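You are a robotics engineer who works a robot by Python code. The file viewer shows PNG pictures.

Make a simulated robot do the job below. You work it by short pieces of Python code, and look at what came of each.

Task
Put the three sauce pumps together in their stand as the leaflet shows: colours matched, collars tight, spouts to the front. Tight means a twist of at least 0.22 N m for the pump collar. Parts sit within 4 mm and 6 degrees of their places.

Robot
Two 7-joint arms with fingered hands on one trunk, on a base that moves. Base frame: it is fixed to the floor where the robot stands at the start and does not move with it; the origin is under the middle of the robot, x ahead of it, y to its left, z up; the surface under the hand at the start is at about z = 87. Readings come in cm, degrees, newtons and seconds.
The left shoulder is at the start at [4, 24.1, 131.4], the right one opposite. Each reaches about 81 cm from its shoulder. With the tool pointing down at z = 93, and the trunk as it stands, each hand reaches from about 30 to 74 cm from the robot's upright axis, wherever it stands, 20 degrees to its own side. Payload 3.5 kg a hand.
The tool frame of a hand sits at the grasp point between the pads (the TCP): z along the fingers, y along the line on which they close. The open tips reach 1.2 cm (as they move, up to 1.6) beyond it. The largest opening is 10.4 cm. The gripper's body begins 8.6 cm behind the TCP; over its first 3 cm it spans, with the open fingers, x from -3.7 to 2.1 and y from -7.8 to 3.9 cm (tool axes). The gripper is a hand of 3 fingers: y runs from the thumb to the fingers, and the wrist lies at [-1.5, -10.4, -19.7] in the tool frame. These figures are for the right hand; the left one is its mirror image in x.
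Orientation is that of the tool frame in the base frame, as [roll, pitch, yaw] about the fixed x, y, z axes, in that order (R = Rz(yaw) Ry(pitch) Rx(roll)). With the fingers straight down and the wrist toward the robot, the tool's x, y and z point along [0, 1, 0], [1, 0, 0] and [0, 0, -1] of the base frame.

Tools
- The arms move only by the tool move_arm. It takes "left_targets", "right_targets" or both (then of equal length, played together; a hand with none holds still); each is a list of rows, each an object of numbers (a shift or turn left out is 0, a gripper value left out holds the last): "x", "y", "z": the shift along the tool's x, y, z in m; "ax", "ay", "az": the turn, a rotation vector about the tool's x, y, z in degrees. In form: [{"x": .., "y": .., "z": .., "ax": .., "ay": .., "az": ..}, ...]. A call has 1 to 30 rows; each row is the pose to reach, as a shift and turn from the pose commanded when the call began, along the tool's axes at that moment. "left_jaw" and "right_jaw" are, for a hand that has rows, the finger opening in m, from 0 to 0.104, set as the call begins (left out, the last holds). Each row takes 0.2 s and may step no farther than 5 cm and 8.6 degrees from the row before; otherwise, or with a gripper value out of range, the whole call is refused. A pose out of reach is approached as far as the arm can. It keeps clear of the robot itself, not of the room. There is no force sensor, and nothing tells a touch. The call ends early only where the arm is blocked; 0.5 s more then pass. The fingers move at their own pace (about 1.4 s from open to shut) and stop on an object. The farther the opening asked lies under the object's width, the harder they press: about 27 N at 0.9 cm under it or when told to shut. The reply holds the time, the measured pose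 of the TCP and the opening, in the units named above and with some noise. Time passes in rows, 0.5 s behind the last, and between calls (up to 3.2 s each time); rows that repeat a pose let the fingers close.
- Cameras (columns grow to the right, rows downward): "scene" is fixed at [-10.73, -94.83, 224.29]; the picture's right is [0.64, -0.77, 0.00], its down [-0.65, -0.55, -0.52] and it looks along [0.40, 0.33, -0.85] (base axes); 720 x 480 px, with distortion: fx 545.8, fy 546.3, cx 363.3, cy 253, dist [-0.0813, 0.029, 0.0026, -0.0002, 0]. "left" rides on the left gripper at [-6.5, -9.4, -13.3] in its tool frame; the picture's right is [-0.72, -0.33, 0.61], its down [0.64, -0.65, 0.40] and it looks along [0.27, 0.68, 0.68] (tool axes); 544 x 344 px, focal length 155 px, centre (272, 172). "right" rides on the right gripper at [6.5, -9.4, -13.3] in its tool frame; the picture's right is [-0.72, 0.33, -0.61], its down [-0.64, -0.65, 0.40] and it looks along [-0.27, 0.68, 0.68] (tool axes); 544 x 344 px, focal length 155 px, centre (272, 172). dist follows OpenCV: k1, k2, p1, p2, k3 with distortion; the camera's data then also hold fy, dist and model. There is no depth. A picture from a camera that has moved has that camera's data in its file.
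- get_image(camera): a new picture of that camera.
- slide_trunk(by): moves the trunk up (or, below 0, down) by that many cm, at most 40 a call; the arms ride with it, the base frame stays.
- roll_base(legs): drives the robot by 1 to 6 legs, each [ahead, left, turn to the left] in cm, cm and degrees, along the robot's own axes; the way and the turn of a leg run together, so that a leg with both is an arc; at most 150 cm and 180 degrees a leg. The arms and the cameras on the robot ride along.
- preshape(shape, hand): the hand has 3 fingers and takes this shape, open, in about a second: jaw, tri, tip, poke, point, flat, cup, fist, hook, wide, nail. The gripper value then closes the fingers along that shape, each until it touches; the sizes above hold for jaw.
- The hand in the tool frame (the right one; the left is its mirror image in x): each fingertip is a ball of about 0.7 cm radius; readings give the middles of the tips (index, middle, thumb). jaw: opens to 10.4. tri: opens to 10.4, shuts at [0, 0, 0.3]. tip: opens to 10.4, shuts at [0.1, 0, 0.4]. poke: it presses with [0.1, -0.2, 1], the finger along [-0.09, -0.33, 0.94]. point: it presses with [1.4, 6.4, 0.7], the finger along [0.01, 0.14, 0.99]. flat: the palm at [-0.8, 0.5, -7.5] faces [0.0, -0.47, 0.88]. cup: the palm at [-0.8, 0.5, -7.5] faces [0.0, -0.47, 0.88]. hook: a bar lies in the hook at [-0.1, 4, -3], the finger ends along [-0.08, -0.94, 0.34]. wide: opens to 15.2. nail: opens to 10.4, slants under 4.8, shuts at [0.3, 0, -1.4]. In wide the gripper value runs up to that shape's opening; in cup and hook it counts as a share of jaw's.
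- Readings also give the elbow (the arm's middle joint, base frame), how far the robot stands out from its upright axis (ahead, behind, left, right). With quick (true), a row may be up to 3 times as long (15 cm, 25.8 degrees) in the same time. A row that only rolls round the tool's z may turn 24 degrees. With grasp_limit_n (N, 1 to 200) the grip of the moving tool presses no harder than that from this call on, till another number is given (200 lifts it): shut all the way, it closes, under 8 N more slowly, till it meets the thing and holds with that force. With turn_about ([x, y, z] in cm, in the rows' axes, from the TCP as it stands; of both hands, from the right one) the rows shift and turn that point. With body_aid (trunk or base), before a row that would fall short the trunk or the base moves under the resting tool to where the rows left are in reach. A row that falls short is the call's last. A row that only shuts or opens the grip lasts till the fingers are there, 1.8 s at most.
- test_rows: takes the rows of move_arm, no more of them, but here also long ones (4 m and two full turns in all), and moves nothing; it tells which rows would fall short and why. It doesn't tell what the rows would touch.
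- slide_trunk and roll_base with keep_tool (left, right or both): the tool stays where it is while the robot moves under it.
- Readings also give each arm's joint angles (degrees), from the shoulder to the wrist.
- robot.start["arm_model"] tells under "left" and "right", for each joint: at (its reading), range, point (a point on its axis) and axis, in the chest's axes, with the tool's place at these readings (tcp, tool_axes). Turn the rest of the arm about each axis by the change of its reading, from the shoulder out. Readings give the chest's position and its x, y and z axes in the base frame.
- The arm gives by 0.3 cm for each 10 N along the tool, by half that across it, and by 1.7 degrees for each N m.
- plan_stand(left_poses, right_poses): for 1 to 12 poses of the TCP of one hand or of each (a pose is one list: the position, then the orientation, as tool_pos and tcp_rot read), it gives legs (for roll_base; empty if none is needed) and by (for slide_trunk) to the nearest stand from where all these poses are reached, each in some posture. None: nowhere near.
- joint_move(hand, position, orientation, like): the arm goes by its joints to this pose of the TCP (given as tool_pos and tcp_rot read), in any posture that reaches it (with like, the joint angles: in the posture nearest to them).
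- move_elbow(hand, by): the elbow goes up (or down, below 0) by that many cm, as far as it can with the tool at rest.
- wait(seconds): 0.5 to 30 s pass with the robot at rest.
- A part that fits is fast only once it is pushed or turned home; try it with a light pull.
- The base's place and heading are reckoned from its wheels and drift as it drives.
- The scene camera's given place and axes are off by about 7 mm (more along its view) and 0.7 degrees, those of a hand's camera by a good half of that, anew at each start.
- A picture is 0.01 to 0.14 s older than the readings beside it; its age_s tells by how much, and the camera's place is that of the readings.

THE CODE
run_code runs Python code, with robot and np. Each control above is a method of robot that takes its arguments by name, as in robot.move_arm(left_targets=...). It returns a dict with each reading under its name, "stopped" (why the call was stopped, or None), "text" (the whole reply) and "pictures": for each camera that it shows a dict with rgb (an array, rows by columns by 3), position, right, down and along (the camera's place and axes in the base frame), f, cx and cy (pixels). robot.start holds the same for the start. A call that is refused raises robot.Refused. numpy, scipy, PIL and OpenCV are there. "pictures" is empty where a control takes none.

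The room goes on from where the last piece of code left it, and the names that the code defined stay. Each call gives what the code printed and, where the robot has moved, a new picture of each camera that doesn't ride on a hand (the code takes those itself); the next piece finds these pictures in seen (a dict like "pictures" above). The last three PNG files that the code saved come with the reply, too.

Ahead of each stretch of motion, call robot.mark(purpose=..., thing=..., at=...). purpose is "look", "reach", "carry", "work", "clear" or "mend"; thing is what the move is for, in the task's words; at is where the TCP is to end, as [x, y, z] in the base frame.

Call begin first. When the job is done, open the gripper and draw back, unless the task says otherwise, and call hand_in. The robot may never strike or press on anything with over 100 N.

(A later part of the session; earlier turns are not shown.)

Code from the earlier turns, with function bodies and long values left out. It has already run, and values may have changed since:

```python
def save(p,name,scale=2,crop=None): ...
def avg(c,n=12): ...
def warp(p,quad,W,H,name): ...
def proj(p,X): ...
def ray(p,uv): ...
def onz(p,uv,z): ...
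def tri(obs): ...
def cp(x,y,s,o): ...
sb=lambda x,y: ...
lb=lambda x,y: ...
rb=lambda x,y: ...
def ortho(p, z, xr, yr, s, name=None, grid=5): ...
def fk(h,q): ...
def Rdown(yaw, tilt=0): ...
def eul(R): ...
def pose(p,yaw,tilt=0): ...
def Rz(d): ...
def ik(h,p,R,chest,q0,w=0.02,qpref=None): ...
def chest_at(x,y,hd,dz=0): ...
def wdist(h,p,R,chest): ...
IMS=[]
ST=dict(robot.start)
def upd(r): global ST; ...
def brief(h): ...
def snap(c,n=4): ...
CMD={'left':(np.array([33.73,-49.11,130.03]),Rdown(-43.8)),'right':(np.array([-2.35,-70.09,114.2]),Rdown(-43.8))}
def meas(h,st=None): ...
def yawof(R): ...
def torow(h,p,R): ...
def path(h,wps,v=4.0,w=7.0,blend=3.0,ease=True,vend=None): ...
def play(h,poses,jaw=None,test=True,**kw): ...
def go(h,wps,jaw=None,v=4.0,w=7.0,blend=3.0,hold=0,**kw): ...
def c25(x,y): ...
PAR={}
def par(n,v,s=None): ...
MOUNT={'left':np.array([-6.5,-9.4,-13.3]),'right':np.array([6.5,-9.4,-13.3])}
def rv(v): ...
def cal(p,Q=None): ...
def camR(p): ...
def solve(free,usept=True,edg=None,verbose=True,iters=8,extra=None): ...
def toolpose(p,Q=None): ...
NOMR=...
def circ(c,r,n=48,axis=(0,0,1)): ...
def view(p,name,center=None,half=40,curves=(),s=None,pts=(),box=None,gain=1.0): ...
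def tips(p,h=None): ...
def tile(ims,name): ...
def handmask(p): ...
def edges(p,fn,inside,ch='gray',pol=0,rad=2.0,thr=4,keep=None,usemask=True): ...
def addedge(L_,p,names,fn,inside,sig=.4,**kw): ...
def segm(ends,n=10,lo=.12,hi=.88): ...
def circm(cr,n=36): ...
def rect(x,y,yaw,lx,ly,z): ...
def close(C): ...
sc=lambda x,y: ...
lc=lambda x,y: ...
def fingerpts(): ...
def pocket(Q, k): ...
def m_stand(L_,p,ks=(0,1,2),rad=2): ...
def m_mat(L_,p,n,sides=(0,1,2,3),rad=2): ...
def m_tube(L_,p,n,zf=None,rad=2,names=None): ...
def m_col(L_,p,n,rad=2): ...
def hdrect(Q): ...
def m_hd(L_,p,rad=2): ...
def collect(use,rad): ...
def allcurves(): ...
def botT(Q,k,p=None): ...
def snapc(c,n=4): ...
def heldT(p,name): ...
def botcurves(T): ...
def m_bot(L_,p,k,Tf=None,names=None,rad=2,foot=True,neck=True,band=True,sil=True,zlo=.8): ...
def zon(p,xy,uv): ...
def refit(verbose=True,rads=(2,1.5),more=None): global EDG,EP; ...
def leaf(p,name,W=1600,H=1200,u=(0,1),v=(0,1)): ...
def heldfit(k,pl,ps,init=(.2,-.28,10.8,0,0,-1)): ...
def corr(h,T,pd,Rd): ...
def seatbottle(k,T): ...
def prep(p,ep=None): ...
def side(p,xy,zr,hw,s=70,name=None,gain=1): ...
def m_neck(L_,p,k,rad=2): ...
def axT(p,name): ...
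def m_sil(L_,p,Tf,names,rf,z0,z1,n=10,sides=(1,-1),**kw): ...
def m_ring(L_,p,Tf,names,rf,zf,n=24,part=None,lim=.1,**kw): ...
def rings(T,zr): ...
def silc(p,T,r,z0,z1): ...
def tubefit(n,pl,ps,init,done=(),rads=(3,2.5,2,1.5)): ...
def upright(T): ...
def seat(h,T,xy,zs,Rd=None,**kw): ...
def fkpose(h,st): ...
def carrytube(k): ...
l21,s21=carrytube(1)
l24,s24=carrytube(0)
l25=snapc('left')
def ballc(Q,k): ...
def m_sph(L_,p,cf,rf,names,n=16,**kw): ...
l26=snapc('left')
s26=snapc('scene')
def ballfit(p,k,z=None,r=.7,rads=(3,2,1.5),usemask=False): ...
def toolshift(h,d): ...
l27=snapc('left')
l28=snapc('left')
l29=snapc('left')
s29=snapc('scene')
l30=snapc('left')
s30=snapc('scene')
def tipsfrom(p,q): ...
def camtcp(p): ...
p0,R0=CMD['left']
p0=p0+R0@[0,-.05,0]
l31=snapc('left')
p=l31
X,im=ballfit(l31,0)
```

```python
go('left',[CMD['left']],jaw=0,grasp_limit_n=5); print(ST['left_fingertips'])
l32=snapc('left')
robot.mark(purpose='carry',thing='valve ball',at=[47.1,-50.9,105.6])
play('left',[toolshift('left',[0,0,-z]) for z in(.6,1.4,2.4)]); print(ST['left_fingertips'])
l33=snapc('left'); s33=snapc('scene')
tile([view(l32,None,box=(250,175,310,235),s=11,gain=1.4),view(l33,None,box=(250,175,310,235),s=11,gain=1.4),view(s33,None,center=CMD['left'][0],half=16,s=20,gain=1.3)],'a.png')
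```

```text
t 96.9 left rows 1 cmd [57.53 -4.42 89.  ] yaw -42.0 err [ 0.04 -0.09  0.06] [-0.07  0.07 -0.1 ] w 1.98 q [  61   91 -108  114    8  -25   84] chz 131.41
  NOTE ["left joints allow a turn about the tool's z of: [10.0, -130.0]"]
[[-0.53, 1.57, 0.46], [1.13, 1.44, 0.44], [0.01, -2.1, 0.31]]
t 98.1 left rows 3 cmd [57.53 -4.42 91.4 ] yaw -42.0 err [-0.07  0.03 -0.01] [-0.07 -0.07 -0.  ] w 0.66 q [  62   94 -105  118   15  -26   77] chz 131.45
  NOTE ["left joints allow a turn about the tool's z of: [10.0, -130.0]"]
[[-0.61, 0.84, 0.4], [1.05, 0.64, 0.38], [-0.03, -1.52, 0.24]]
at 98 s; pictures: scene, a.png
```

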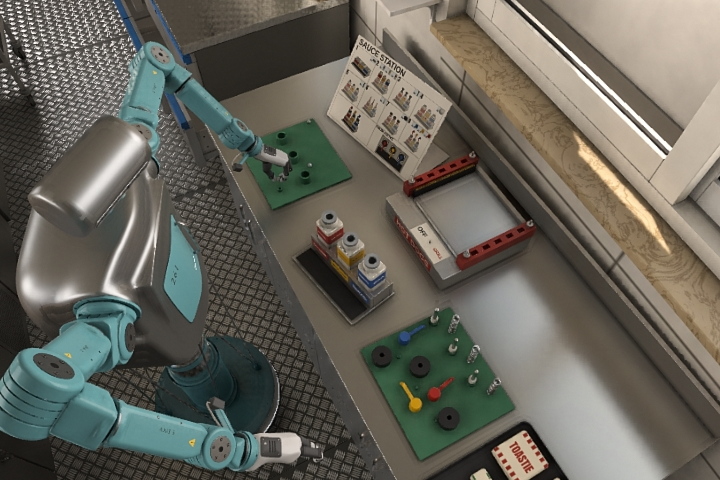

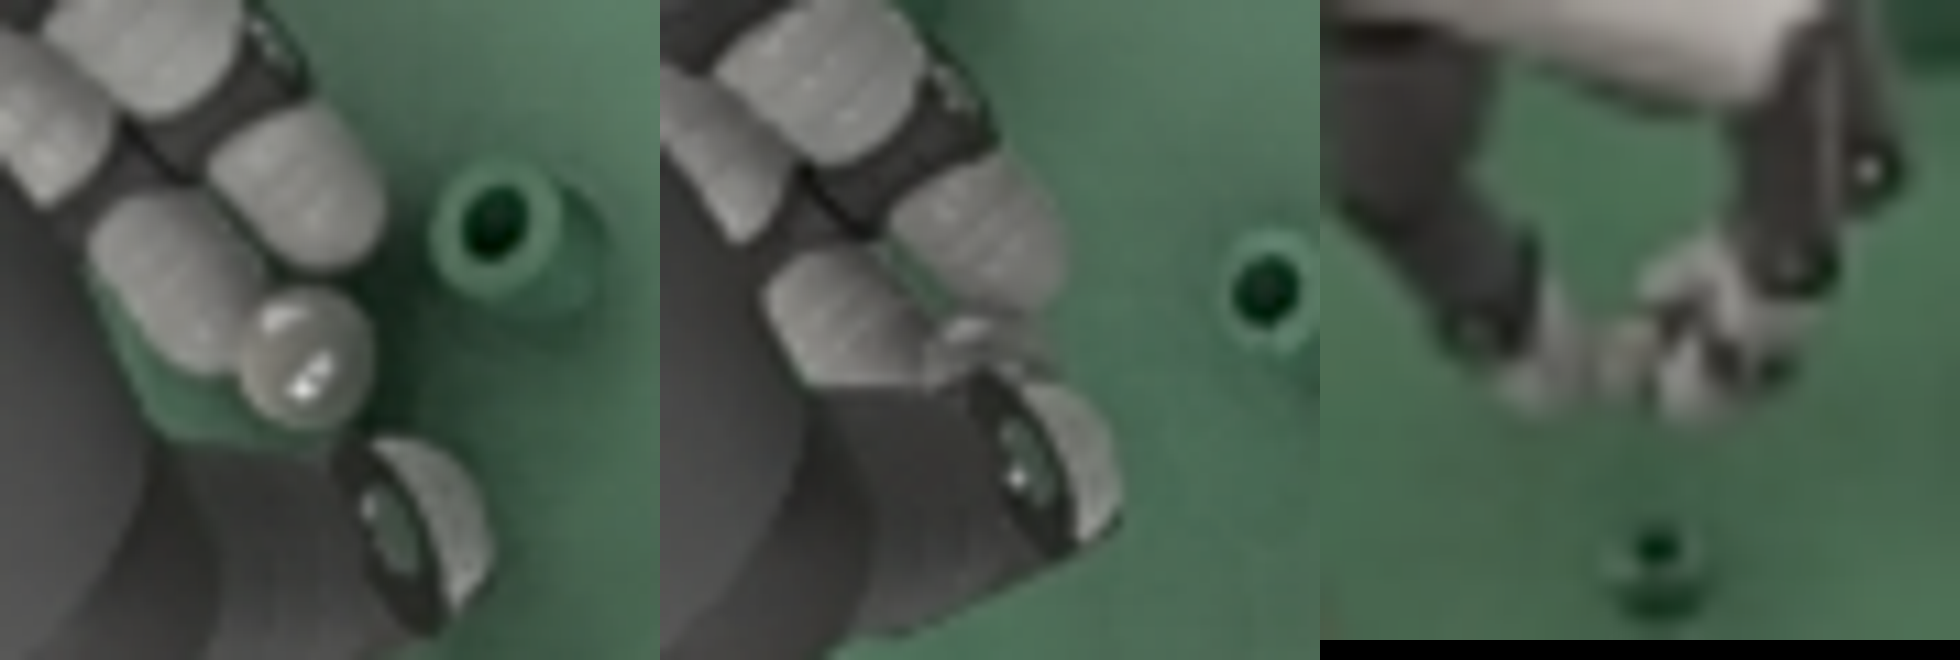

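```python
def ballin(st,h='left'):
    F=np.array(st[h+'_fingertips'])[:,:2]; c=np.linalg.solve(2*(F[1:]-F[0]),(F[1:]**2).sum(1)-(F[0]**2).sum()); return c,np.linalg.norm(F[0]-c)
for k in range(3): par('top%d'%k,PAR['neck%d'%k])
par('topz',[104.25],[.1])
def m_top(L_,p,k,rad=2,usemask=True,hole=True):
    Tf=lambda Q:(np.r_[Q['top%d'%k],Q['topz'][0]],np.eye(3)); nm=['top%d'%k,'topz']
    o=m_ring(L_,p,Tf,nm,lambda Q:1.02,lambda Q:0,n=24,pol=-1,rad=rad,thr=6,sig=.35,usemask=usemask) if hole else []
    return o+m_ring(L_,p,Tf,nm,lambda Q:2.19,lambda Q:0,n=40,part='far',lim=-.1,rad=min(rad,1.5),thr=4,sig=.5,usemask=usemask)
for rad in(2,1.5):
    E=[]
    for p,ks in((s26,(0,1,2)),(s30,(0,1,2)),(l24,(1,2)),(l21,(2,)),(l25,(0,1,2))):
        for k in ks: m_top(E,p,k,rad)
        if p['cam']=='left': m_hd(E,p)
    solve(['top0','top1','top2','topz']+['im%d'%p['id'] for p in(l24,l21,l25)],usept=False,edg=E,verbose=rad==1.5)
def topfit(p,ks,rads=(2.5,2,1.5)):
    for rad in rads:
        E=[]; o=sum([m_top(E,p,k,rad) for k in ks],[]); o+=m_hd(E,p); solve(['im%d'%p['id']],usept=False,edg=E,verbose=False)
    return o
def topcurves(ks=range(3)): return [circ(np.r_[PAR['top%d'%k],PAR['topz']],r) for k in ks for r in(1,2.19)]
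def carryball(k,yaw=-55):
    Rp=Rdown(yaw); t=np.r_[PAR['top%d'%k],107.3]-Rp@[.18,-.24,0]; p0,R0=CMD['left']
    d=(t-p0)[:2]; L_=np.linalg.norm(d); mid=np.r_[p0[:2]+d*min(.55,15/L_),107.6]
    go('left',[(p0+[0,0,2.5],R0),(mid,Rdown((yawof(R0)+yaw)/2)),(t,Rp)],v=3.2,blend=4); print(ST['left_fingertips'],ballin(ST))
    pl,ps=snapc('left'),snapc('scene'); o=topfit(pl,range(3)); tt,R=toolpose(pl); X=np.r_[PAR['top%d'%k],PAR['topz']]
    print('mouth in tool',R.T@(X-tt),PAR['im%d'%pl['id']]); B=tt+R@np.r_[ballin(ST)[0],.35]
    tile([view(pl,None,box=(245,165,335,255),s=10,gain=1.3,curves=topcurves()+[circ(B,.7,axis=B-cal(pl)['position'])],pts=o),view(ps,None,center=X+[0,0,1],half=22,s=20,gain=1.3,curves=topcurves()+[circ(B,.7,axis=B-cal(ps)['position'])])],'a.png')
    return pl,ps
chk=snapc('left'); d=np.abs(chk['f32']-l33['f32'])[195:225,268:300].mean(); print('change since',d)
assert d<4
l34,s34=carryball(2)
```

```text
n 537 med|r| 0.41
  top0 [ 50.35 -32.94] +- [0.02 0.02]
  top1 [ 48.8  -41.99] +- [0.02 0.02]
  top2 [ 47.35 -50.68] +- [0.02 0.02]
  topz [104.15] +- [0.03]
change since 0.61328125
t 102.4 left rows 19 cmd [ 47.34 -50.98 107.3 ] yaw -55.0 err [ 0.02 -0.02 -0.1 ] [-0.08 -0.06  0.4 ] w 0.5 q [ 82  18 -82  82  49 -71  57] chz 131.55
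  NOTE ["left joints allow a turn about the tool's z of: [80.0, -80.0]"]
[[-0.63, 0.7, 0.35], [1.06, 0.63, 0.24], [0.04, -1.49, 0.34]] (array([ 0.18, -0.25]), np.float64(1.2469824244212624))
mouth in tool [ 0.23 -0.43  3.07] [ 0.05 -0.1   0.01 -0.04 -0.02 -0.01]
at 102 s; pictures: scene, a.png
```

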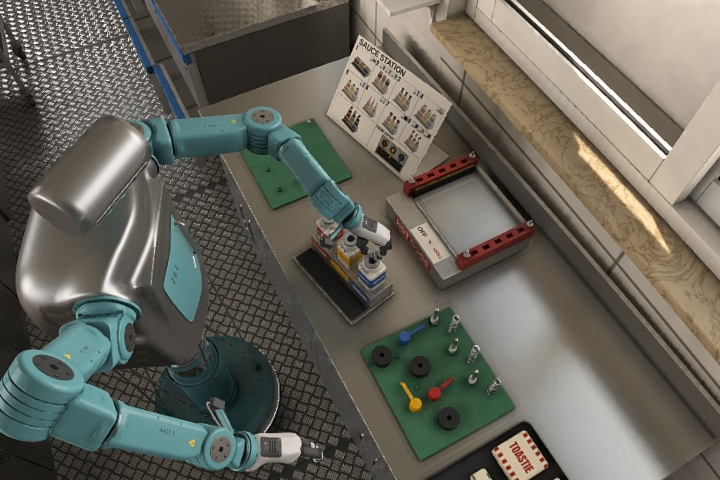

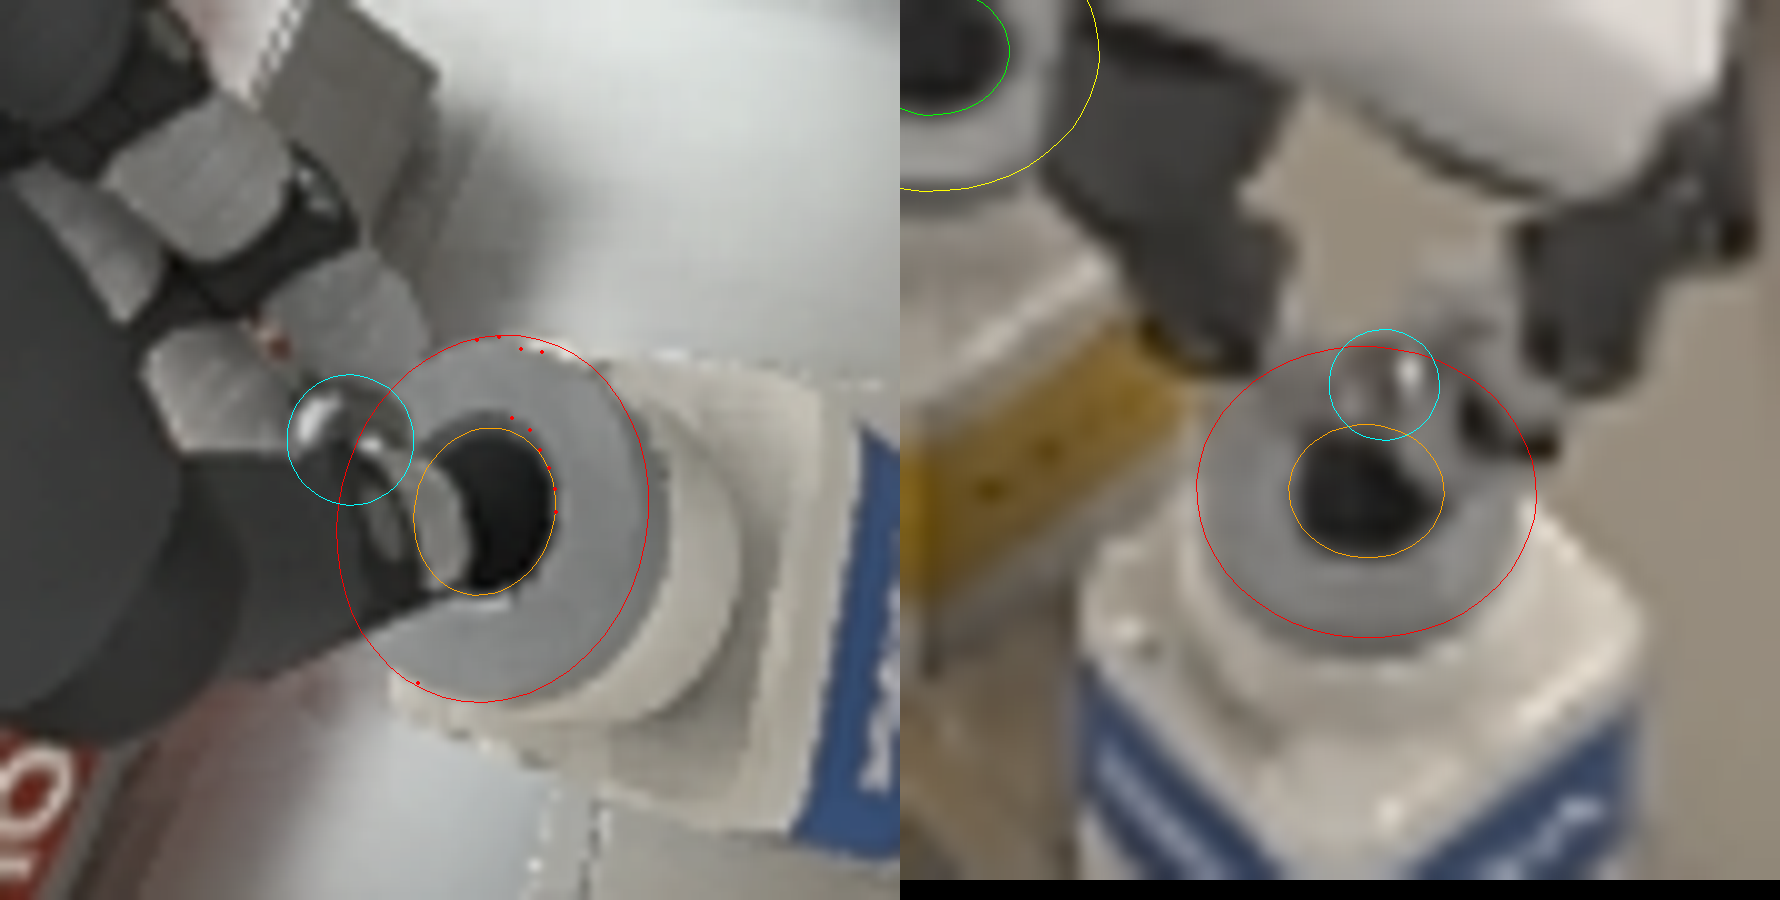

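```python
play('left',[toolshift('left',[.05,-.12,1.2]),toolshift('left',[.05,-.12,1.85])])
la=snapc('left')
robot.mark(purpose='clear',thing='valve ball',at=CMD['left'][0].tolist())
go('left',[CMD['left']],jaw=3.0)
lb_=snapc('left'); sb_=snapc('scene'); X=np.r_[PAR['top2'],PAR['topz']]
tile([view(la,None,box=(250,175,310,235),s=11,gain=1.3),view(lb_,None,box=(250,175,310,235),s=11,gain=1.3),view(sb_,None,center=X,half=16,s=20,gain=1.3)],'a.png')
```

```text
t 103.2 left rows 2 cmd [ 47.31 -50.85 105.45] yaw -55.0 err [-0.   -0.06 -0.04] [-0.16 -0.12  0.4 ] w 0.44 q [ 80  18 -83  82  47 -69  57] chz 131.55
  NOTE ["left joints allow a turn about the tool's z of: [80.0, -80.0]"]
t 104.6 left rows 1 cmd [ 47.31 -50.85 105.45] yaw -55.0 err [-0.03 -0.06 -0.01] [-0.16 -0.12  0.4 ] w 2.71 q [ 80  18 -83  82  47 -69  57] chz 131.55
  NOTE ["left joints allow a turn about the tool's z of: [80.0, -80.0]"]
at 105 s; pictures: scene, a.png
```

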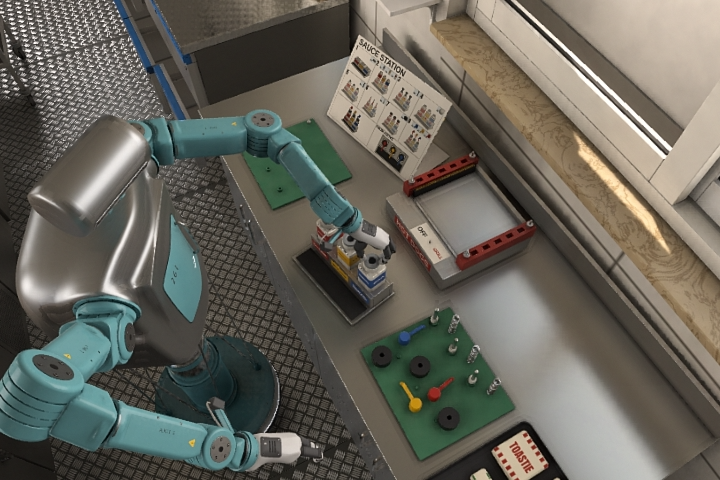

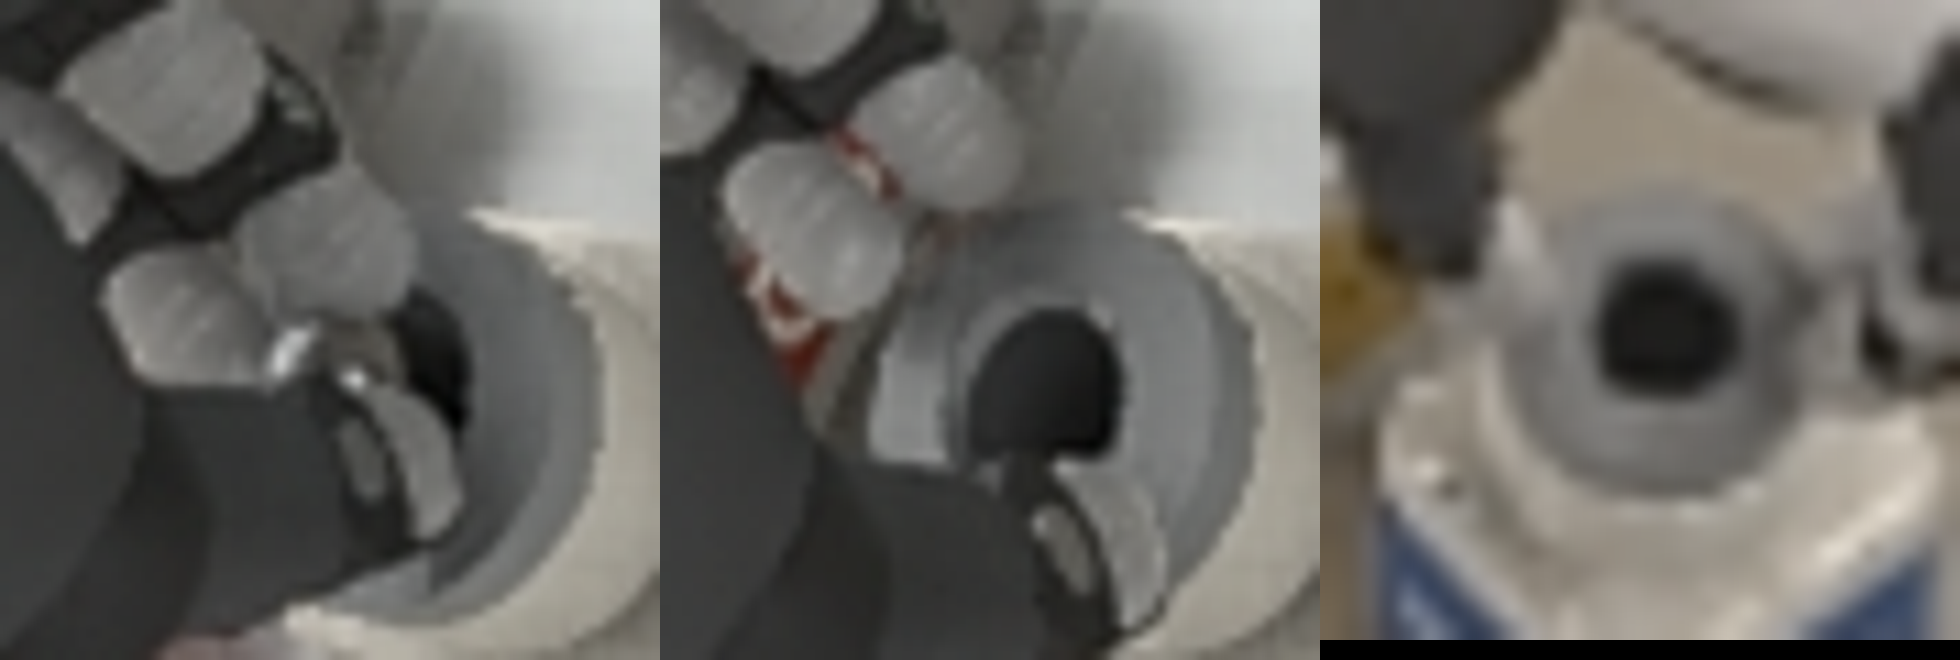

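```python
def reachball(k,yaw):
    Rg=Rdown(yaw); g=np.r_[PAR['ball%d'%k],89.1]-Rg@[.2,0,0]; p0,R0=CMD['left']
    robot.mark(purpose='reach',thing='valve ball',at=g.tolist())
    d=(g-p0)[:2]; f=np.clip((-24-p0[1])/d[1],0,1); mid=np.r_[p0[:2]+f*d,107.6]
    go('left',[(p0+[0,0,2.2],R0),(mid,Rdown(yawof(R0)+f*(yaw-yawof(R0)))),(g+[0,0,7],Rg),(g+[0,0,2.1],Rg)],blend=3)
    pl,ps=snapc('left'),snapc('scene'); X,im=ballfit(pl,k,rads=(4,3,2,1.5)); print(ST['left_fingertips'])
    tile([im,view(ps,None,box=(280,200,420,340),s=6)],'a.png'); t,R=toolpose(pl)
    return pl,R.T@(X-t)
l35,bt=reachball(1,-30)
```

```text
t 108.4 left rows 17 cmd [68.96 -6.53 91.2 ] yaw -30.0 err [-0.16  0.11 -0.25] [ 0.17 -0.1  -0.1 ] w 2.78 q [ 56  82 -88  95  41 -28  61] chz 131.3
  NOTE ["left joints allow a turn about the tool's z of: [10.0, -150.0]"]
ball [69.01 -6.24 89.02] in tool [0.24 0.08 1.99]
[[-0.65, 2.22, 0.34], [1.2, 2.19, 0.42], [-0.04, -2.33, 0.27]]
at 108 s; pictures: scene, a.png
```

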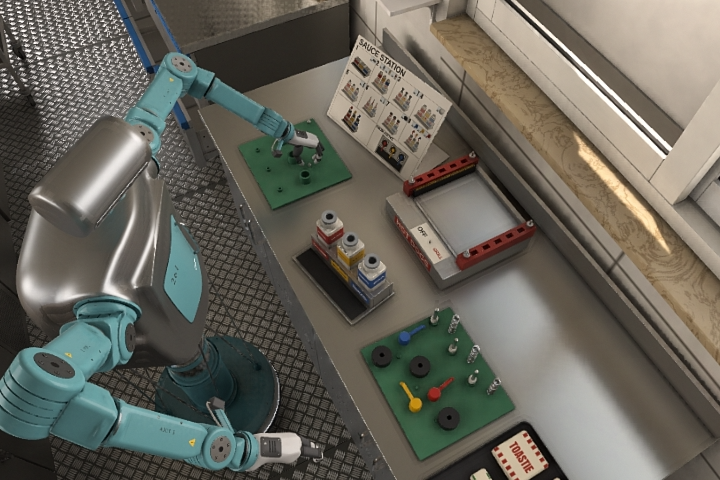

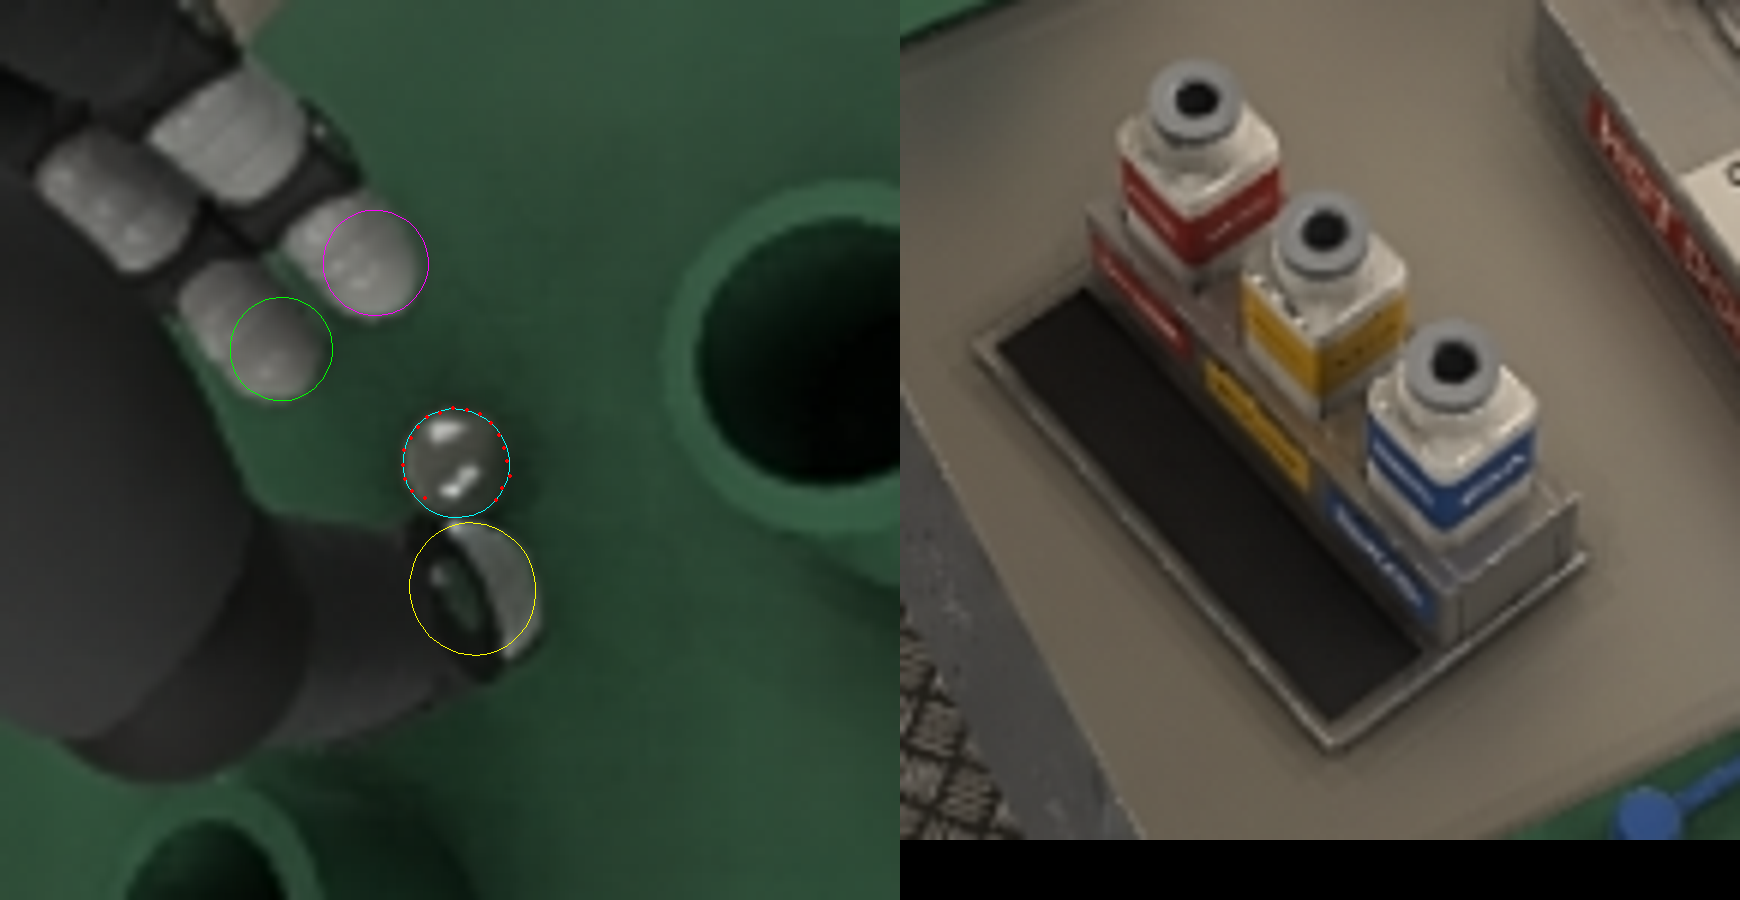

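```python
def pickball(bt,k,zc=89.08):
    p0,R0=CMD['left']; p1=p0+R0@[bt[0]-.27,bt[1]+.03,0]
    play('left',[(np.r_[p1[:2],z],R0) for z in(90.1,89.35,zc)])
    la=snapc('left'); print(camtcp(la),fkpose('left',ST)[0])
    go('left',[CMD['left']],jaw=0,grasp_limit_n=5); print(ST['left_fingertips'])
    lb=snapc('left')
    robot.mark(purpose='carry',thing='valve ball',at=[*PAR['top%d'%k].tolist(),105.5])
    play('left',[toolshift('left',[0,0,-z]) for z in(.35,1.1,2.0)]); print(ST['left_fingertips'],ballin(ST))
    lc=snapc('left')
    tile([view(p,None,box=(250,175,310,235),s=11,gain=1.4) for p in(la,lb,lc)],'a.png')
pickball(bt,1)
```

```text
t 109.5 left rows 3 cmd [69.05 -6.61 89.08] yaw -30.0 err [-0.01  0.02  0.01] [ 0.12 -0.19 -0.1 ] w 2.99 q [ 54  79 -88  92  38 -26  63] chz 131.3
  NOTE ["left joints allow a turn about the tool's z of: [10.0, -150.0]"]
[69.04 -6.55 89.15] [68.99 -6.56 89.14]
t 110.6 left rows 1 cmd [69.05 -6.61 89.08] yaw -30.0 err [-0.04 -0.17  0.09] [ 0.12 -0.19 -0.1 ] w 0.9 q [ 54  79 -88  92  38 -26  63] chz 131.34
  NOTE ["left joints allow a turn about the tool's z of: [10.0, -150.0]"]
[[-0.66, 0.87, 0.32], [1.13, 0.79, 0.47], [-0.02, -1.66, 0.23]]
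t 111.7 left rows 3 cmd [69.05 -6.61 91.08] yaw -30.0 err [-0.03  0.1  -0.14] [ 0.17 -0.1   0.  ] w 0.36 q [ 55  81 -87  94  41 -28  60] chz 131.42
  NOTE ["left joints allow a turn about the tool's z of: [0.0, -150.0]"]
[[-0.61, 0.71, 0.43], [1.08, 0.68, 0.44], [0.02, -1.43, 0.32]] (array([ 0.22, -0.21]), np.float64(1.2374050435363984))
at 112 s; pictures: scene, a.png
```

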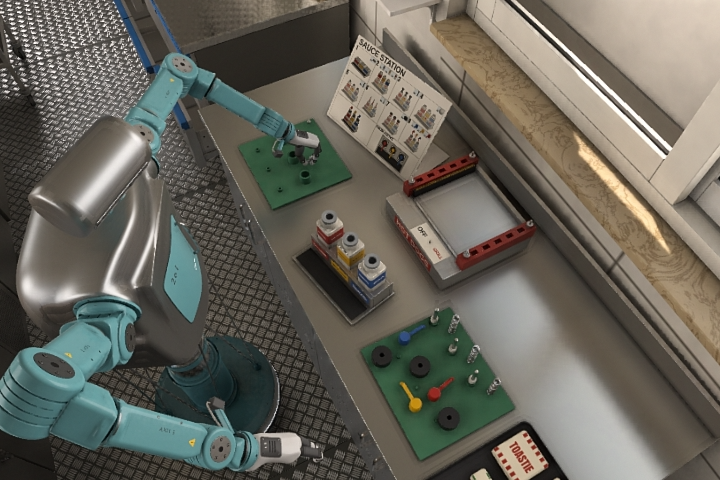

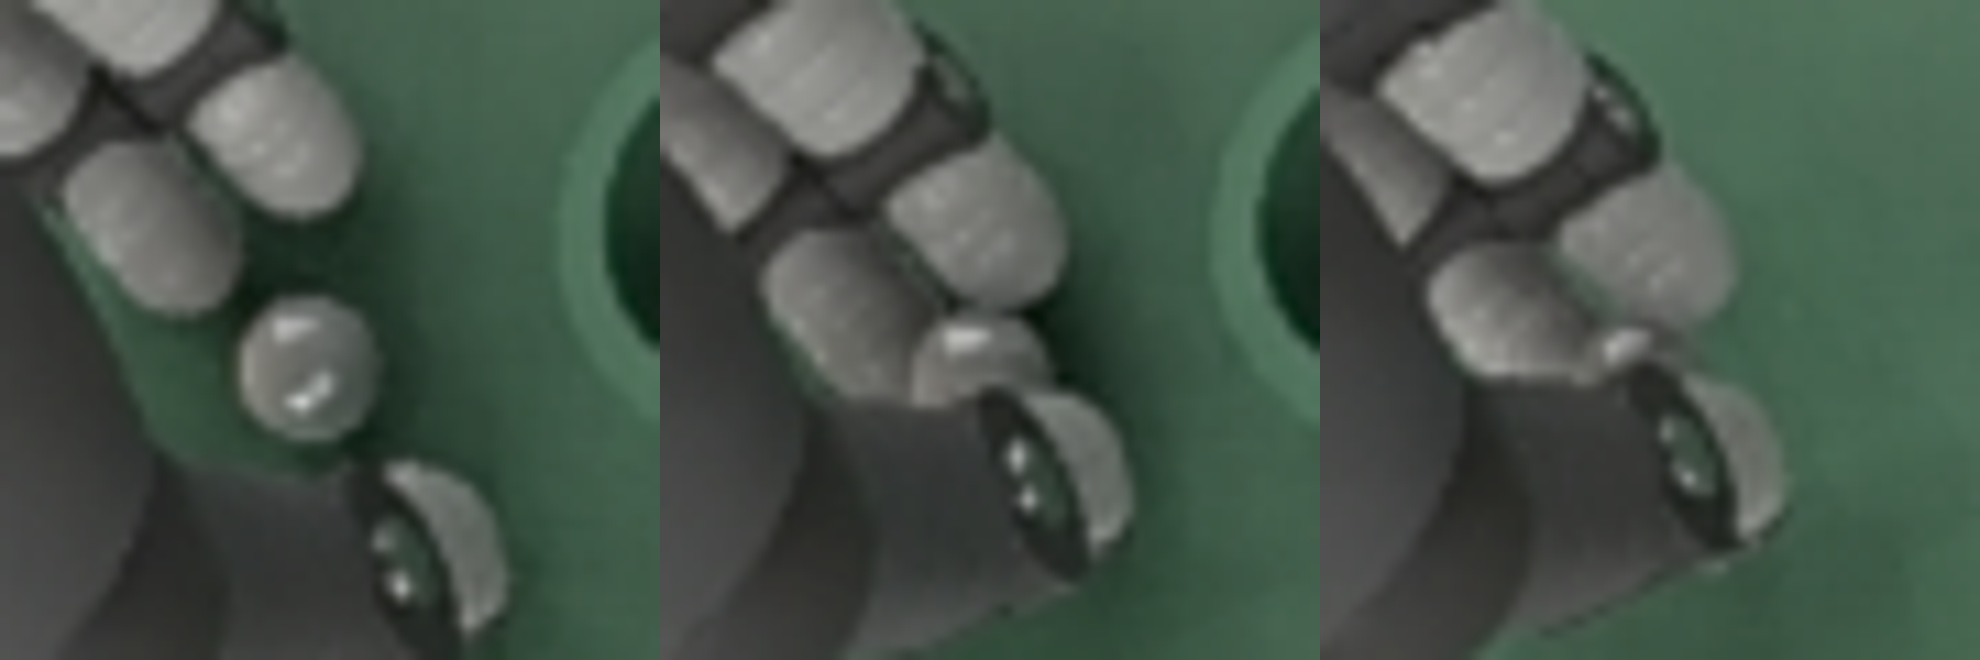

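```python
chk=snapc('left'); d=np.abs(chk['f32']-IMS[-2]['f32'])[195:225,268:300].mean(); print('change since',d)
assert d<4
l36,s36=carryball(1)
```

```text
change since 2.273697916666667
t 115.5 left rows 17 cmd [ 48.79 -42.29 107.3 ] yaw -55.0 err [ 0.06 -0.05 -0.14] [-0.22 -0.03  0.2 ] w 0.33 q [ 81  36 -82 104  49 -73  60] chz 131.32
  NOTE ["left joints allow a turn about the tool's z of: [120.0, -130.0]"]
[[-0.6, 0.65, 0.46], [1.08, 0.68, 0.44], [0.02, -1.43, 0.32]] (array([ 0.26, -0.23]), np.float64(1.2256526289102636))
mouth in tool [ 0.21 -0.47  3.  ] [ 0.05 -0.03 -0.02  0.03  0.01 -0.01]
at 115 s; pictures: scene, a.png
```

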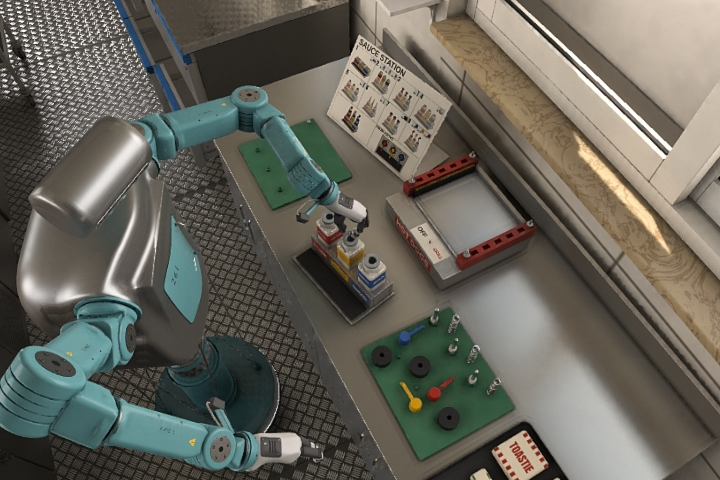

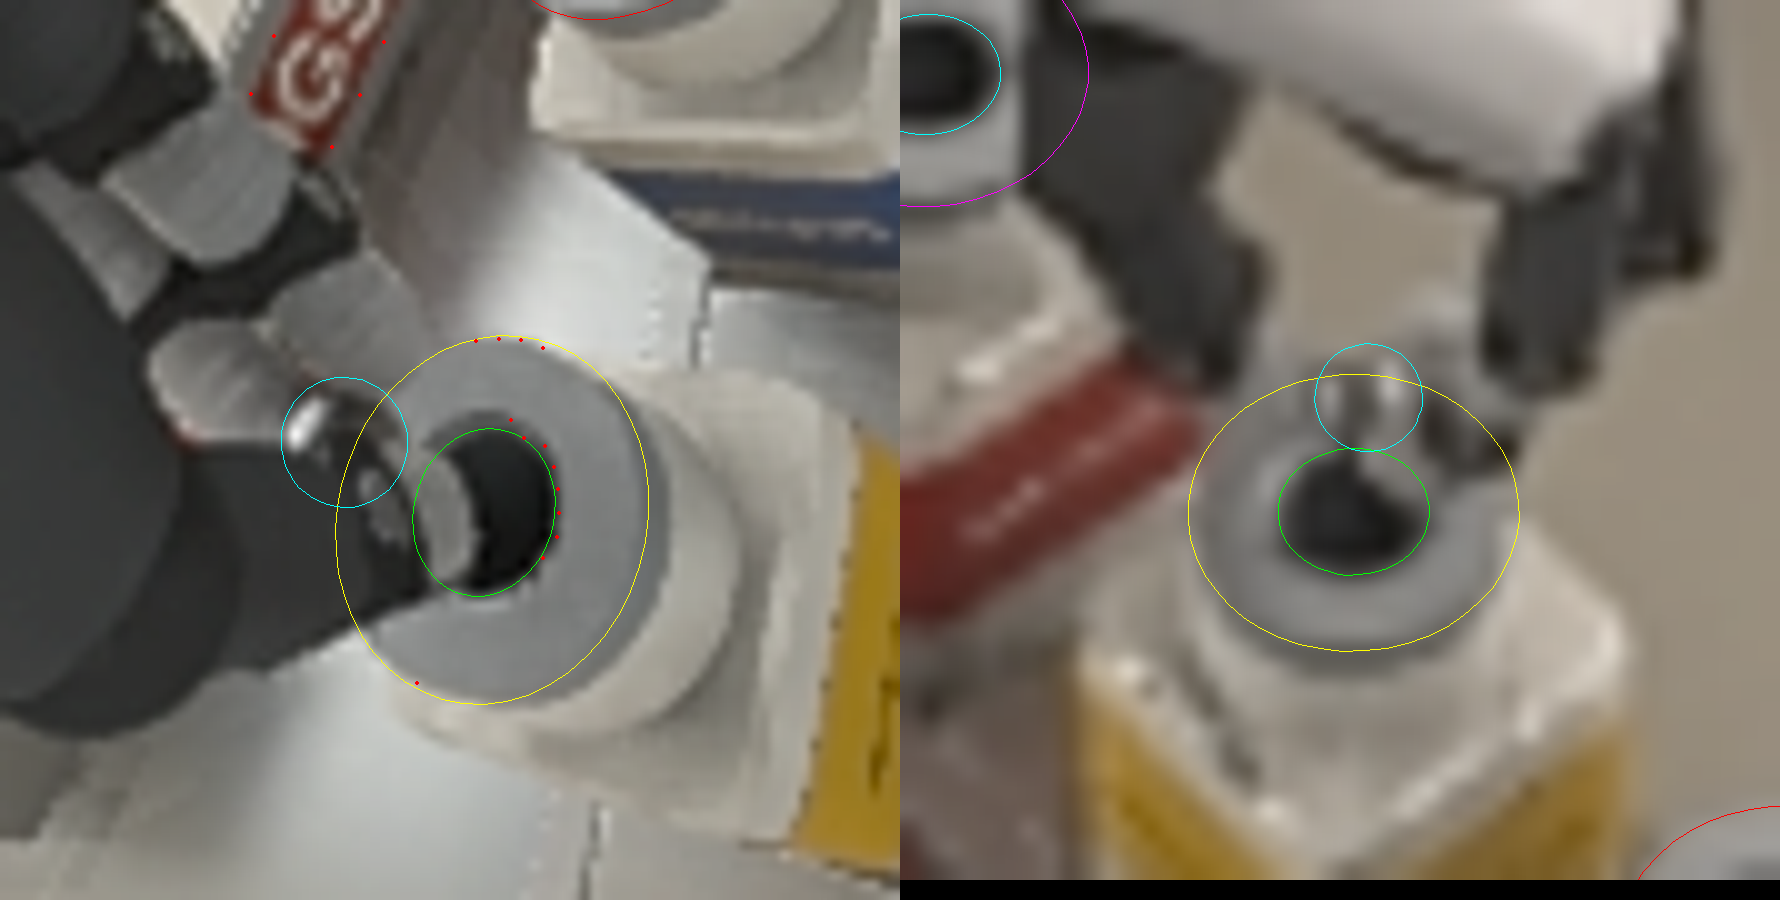

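```python
def dropball(k,dx,dy,dz):
    play('left',[toolshift('left',[dx,dy,dz-.65]),toolshift('left',[dx,dy,dz])])
    la=snapc('left')
    robot.mark(purpose='clear',thing='valve ball',at=CMD['left'][0].tolist())
    go('left',[CMD['left']],jaw=3.0)
    lb_=snapc('left'); sb_=snapc('scene'); X=np.r_[PAR['top%d'%k],PAR['topz']]
    tile([view(la,None,box=(250,175,310,235),s=11,gain=1.3),view(lb_,None,box=(250,175,310,235),s=11,gain=1.3),view(sb_,None,center=X,half=16,s=20,gain=1.3)],'a.png')
dropball(1,0,-.17,1.8)
for yaw in (-15,0,8):
    g=np.r_[PAR['ball2'],89.05]; Rg=Rdown(yaw)
    print(yaw,wdist('left',g,Rg,(np.array(ST['chest position']),np.array(ST['chest axes']).T)),robot.test_rows(left_targets=[torow('left',g+[0,0,18],Rg),torow('left',g+[0,0,2],Rg),torow('left',g,Rg)])['text'])
```

```text
t 116.3 left rows 2 cmd [ 48.69 -42.15 105.5 ] yaw -55.0 err [ 0.02 -0.11 -0.11] [-0.09  0.3   0.1 ] w 0.33 q [ 79  35 -83 103  47 -71  61] chz 131.32
  NOTE ["left joints allow a turn about the tool's z of: [120.0, -130.0]"]
t 117.7 left rows 1 cmd [ 48.69 -42.15 105.5 ] yaw -55.0 err [ 0.03 -0.1  -0.07] [-0.09  0.3   0.2 ] w 2.72 q [ 79  35 -83 103  47 -71  61] chz 131.32
  NOTE ["left joints allow a turn about the tool's z of: [120.0, -130.0]"]
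-15 56.86635948142322 every row is in reach
left fingertips at the last pose, as now bent (base frame): [[85.0, 6.4, 88.6], [85.4, 8.1, 88.6], [80.8, 8.2, 88.7]]
0 55.75105849640568 every row is in reach
left fingertips at the last pose, as now bent (base frame): [[85.2, 7.0, 88.6], [85.2, 8.7, 88.6], [80.7, 7.6, 88.7]]
8 55.45952706941089 every row is in reach
left fingertips at the last pose, as now bent (base frame): [[85.3, 7.3, 88.6], [85.1, 9.0, 88.6], [80.8, 7.2, 88.7]]
at 118 s; pictures: scene, a.png
```

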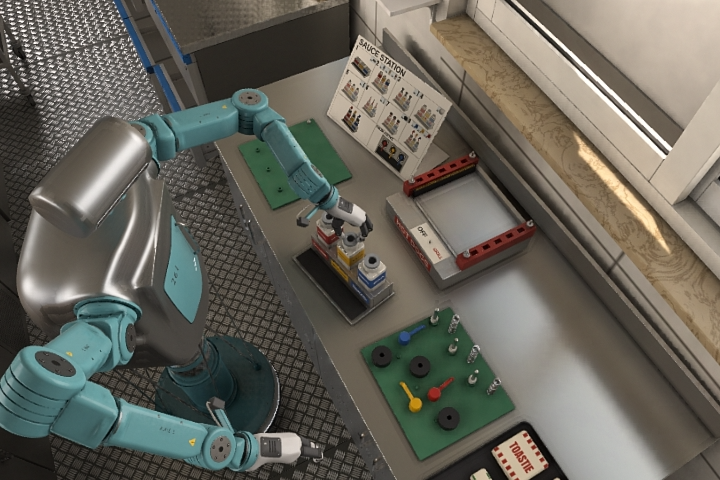

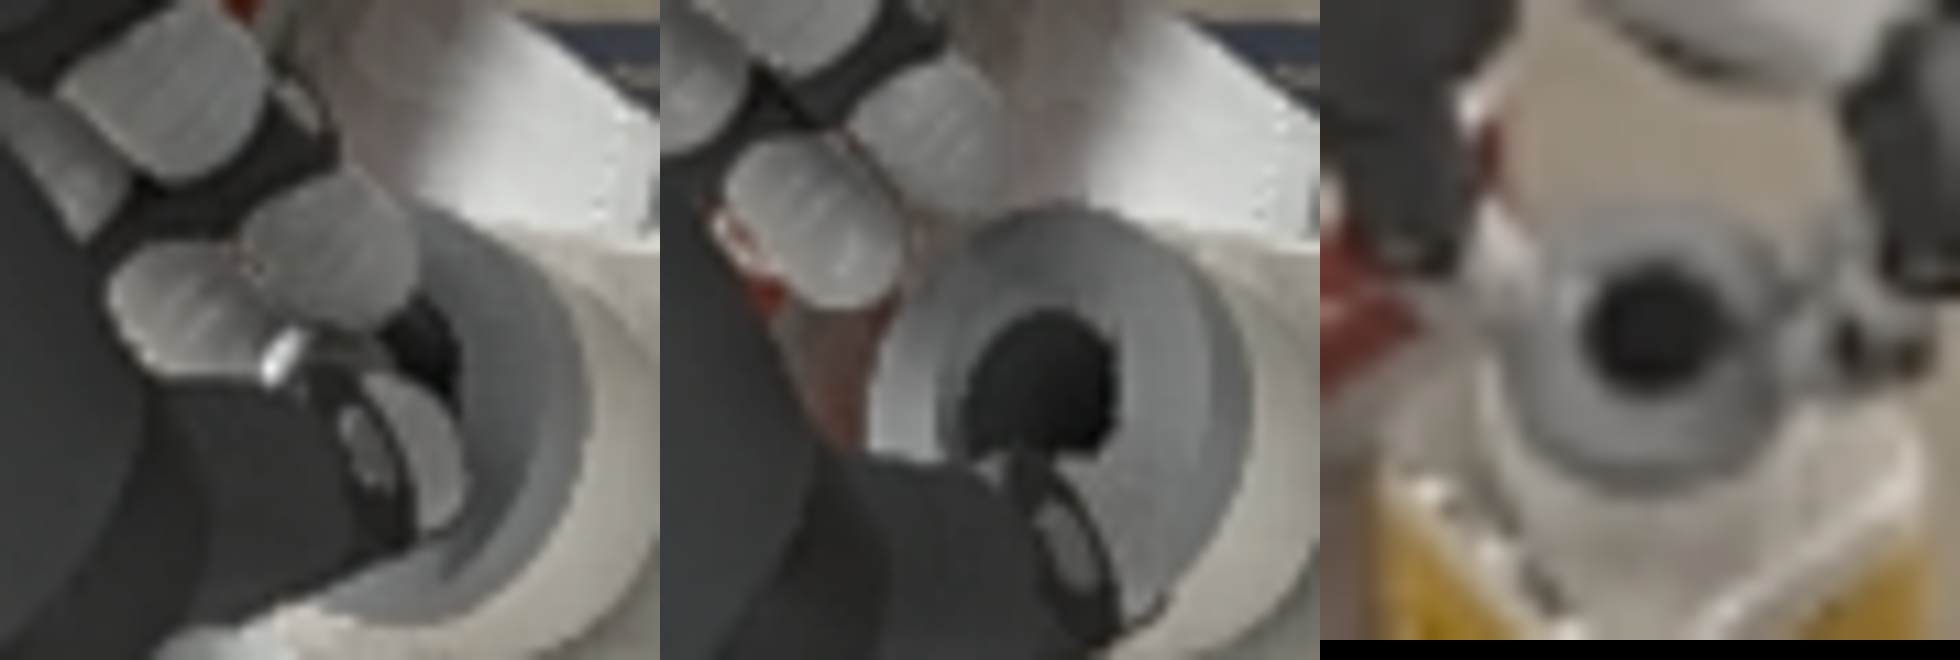

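```python
_go=go
def reachball(k,yaw,jaw=None):
    Rg=Rdown(yaw); g=np.r_[PAR['ball%d'%k],89.1]-Rg@[.2,0,0]; p0,R0=CMD['left']
    robot.mark(purpose='reach',thing='valve ball',at=g.tolist())
    d=(g-p0)[:2]; f=np.clip((-24-p0[1])/d[1],0,1); mid=np.r_[p0[:2]+f*d,107.6]
    go('left',[(p0+[0,0,2.2],R0),(mid,Rdown(yawof(R0)+f*(yaw-yawof(R0)))),(g+[0,0,7],Rg),(g+[0,0,2.1],Rg)],blend=3,jaw=jaw)
    pl,ps=snapc('left'),snapc('scene'); X,im=ballfit(pl,k,rads=(4,3,2,1.5)); print(ST['left_fingertips'])
    tile([im,view(ps,None,box=(280,200,420,340),s=6)],'a.png'); t,R=toolpose(pl)
    return pl,R.T@(X-t)
l37,bt=reachball(2,-12,2.5)
```

```text
t 122.0 left rows 19 cmd [83.    7.36 91.2 ] yaw -12.0 err [-0.04 -0.15 -0.02] [-0.15  0.24 -0.  ] w 2.54 q [ 55  71 -84  45 102 -24   2] chz 131.48
  NOTE ["left joints allow a turn about the tool's z of: [0.0, 0.0]"]
ball [83.11  7.51 89.02] in tool [0.26 0.08 2.15]
[[-0.61, 1.89, 0.37], [1.12, 2.03, 0.39], [0.04, -2.06, 0.28]]
at 122 s; pictures: scene, a.png
```

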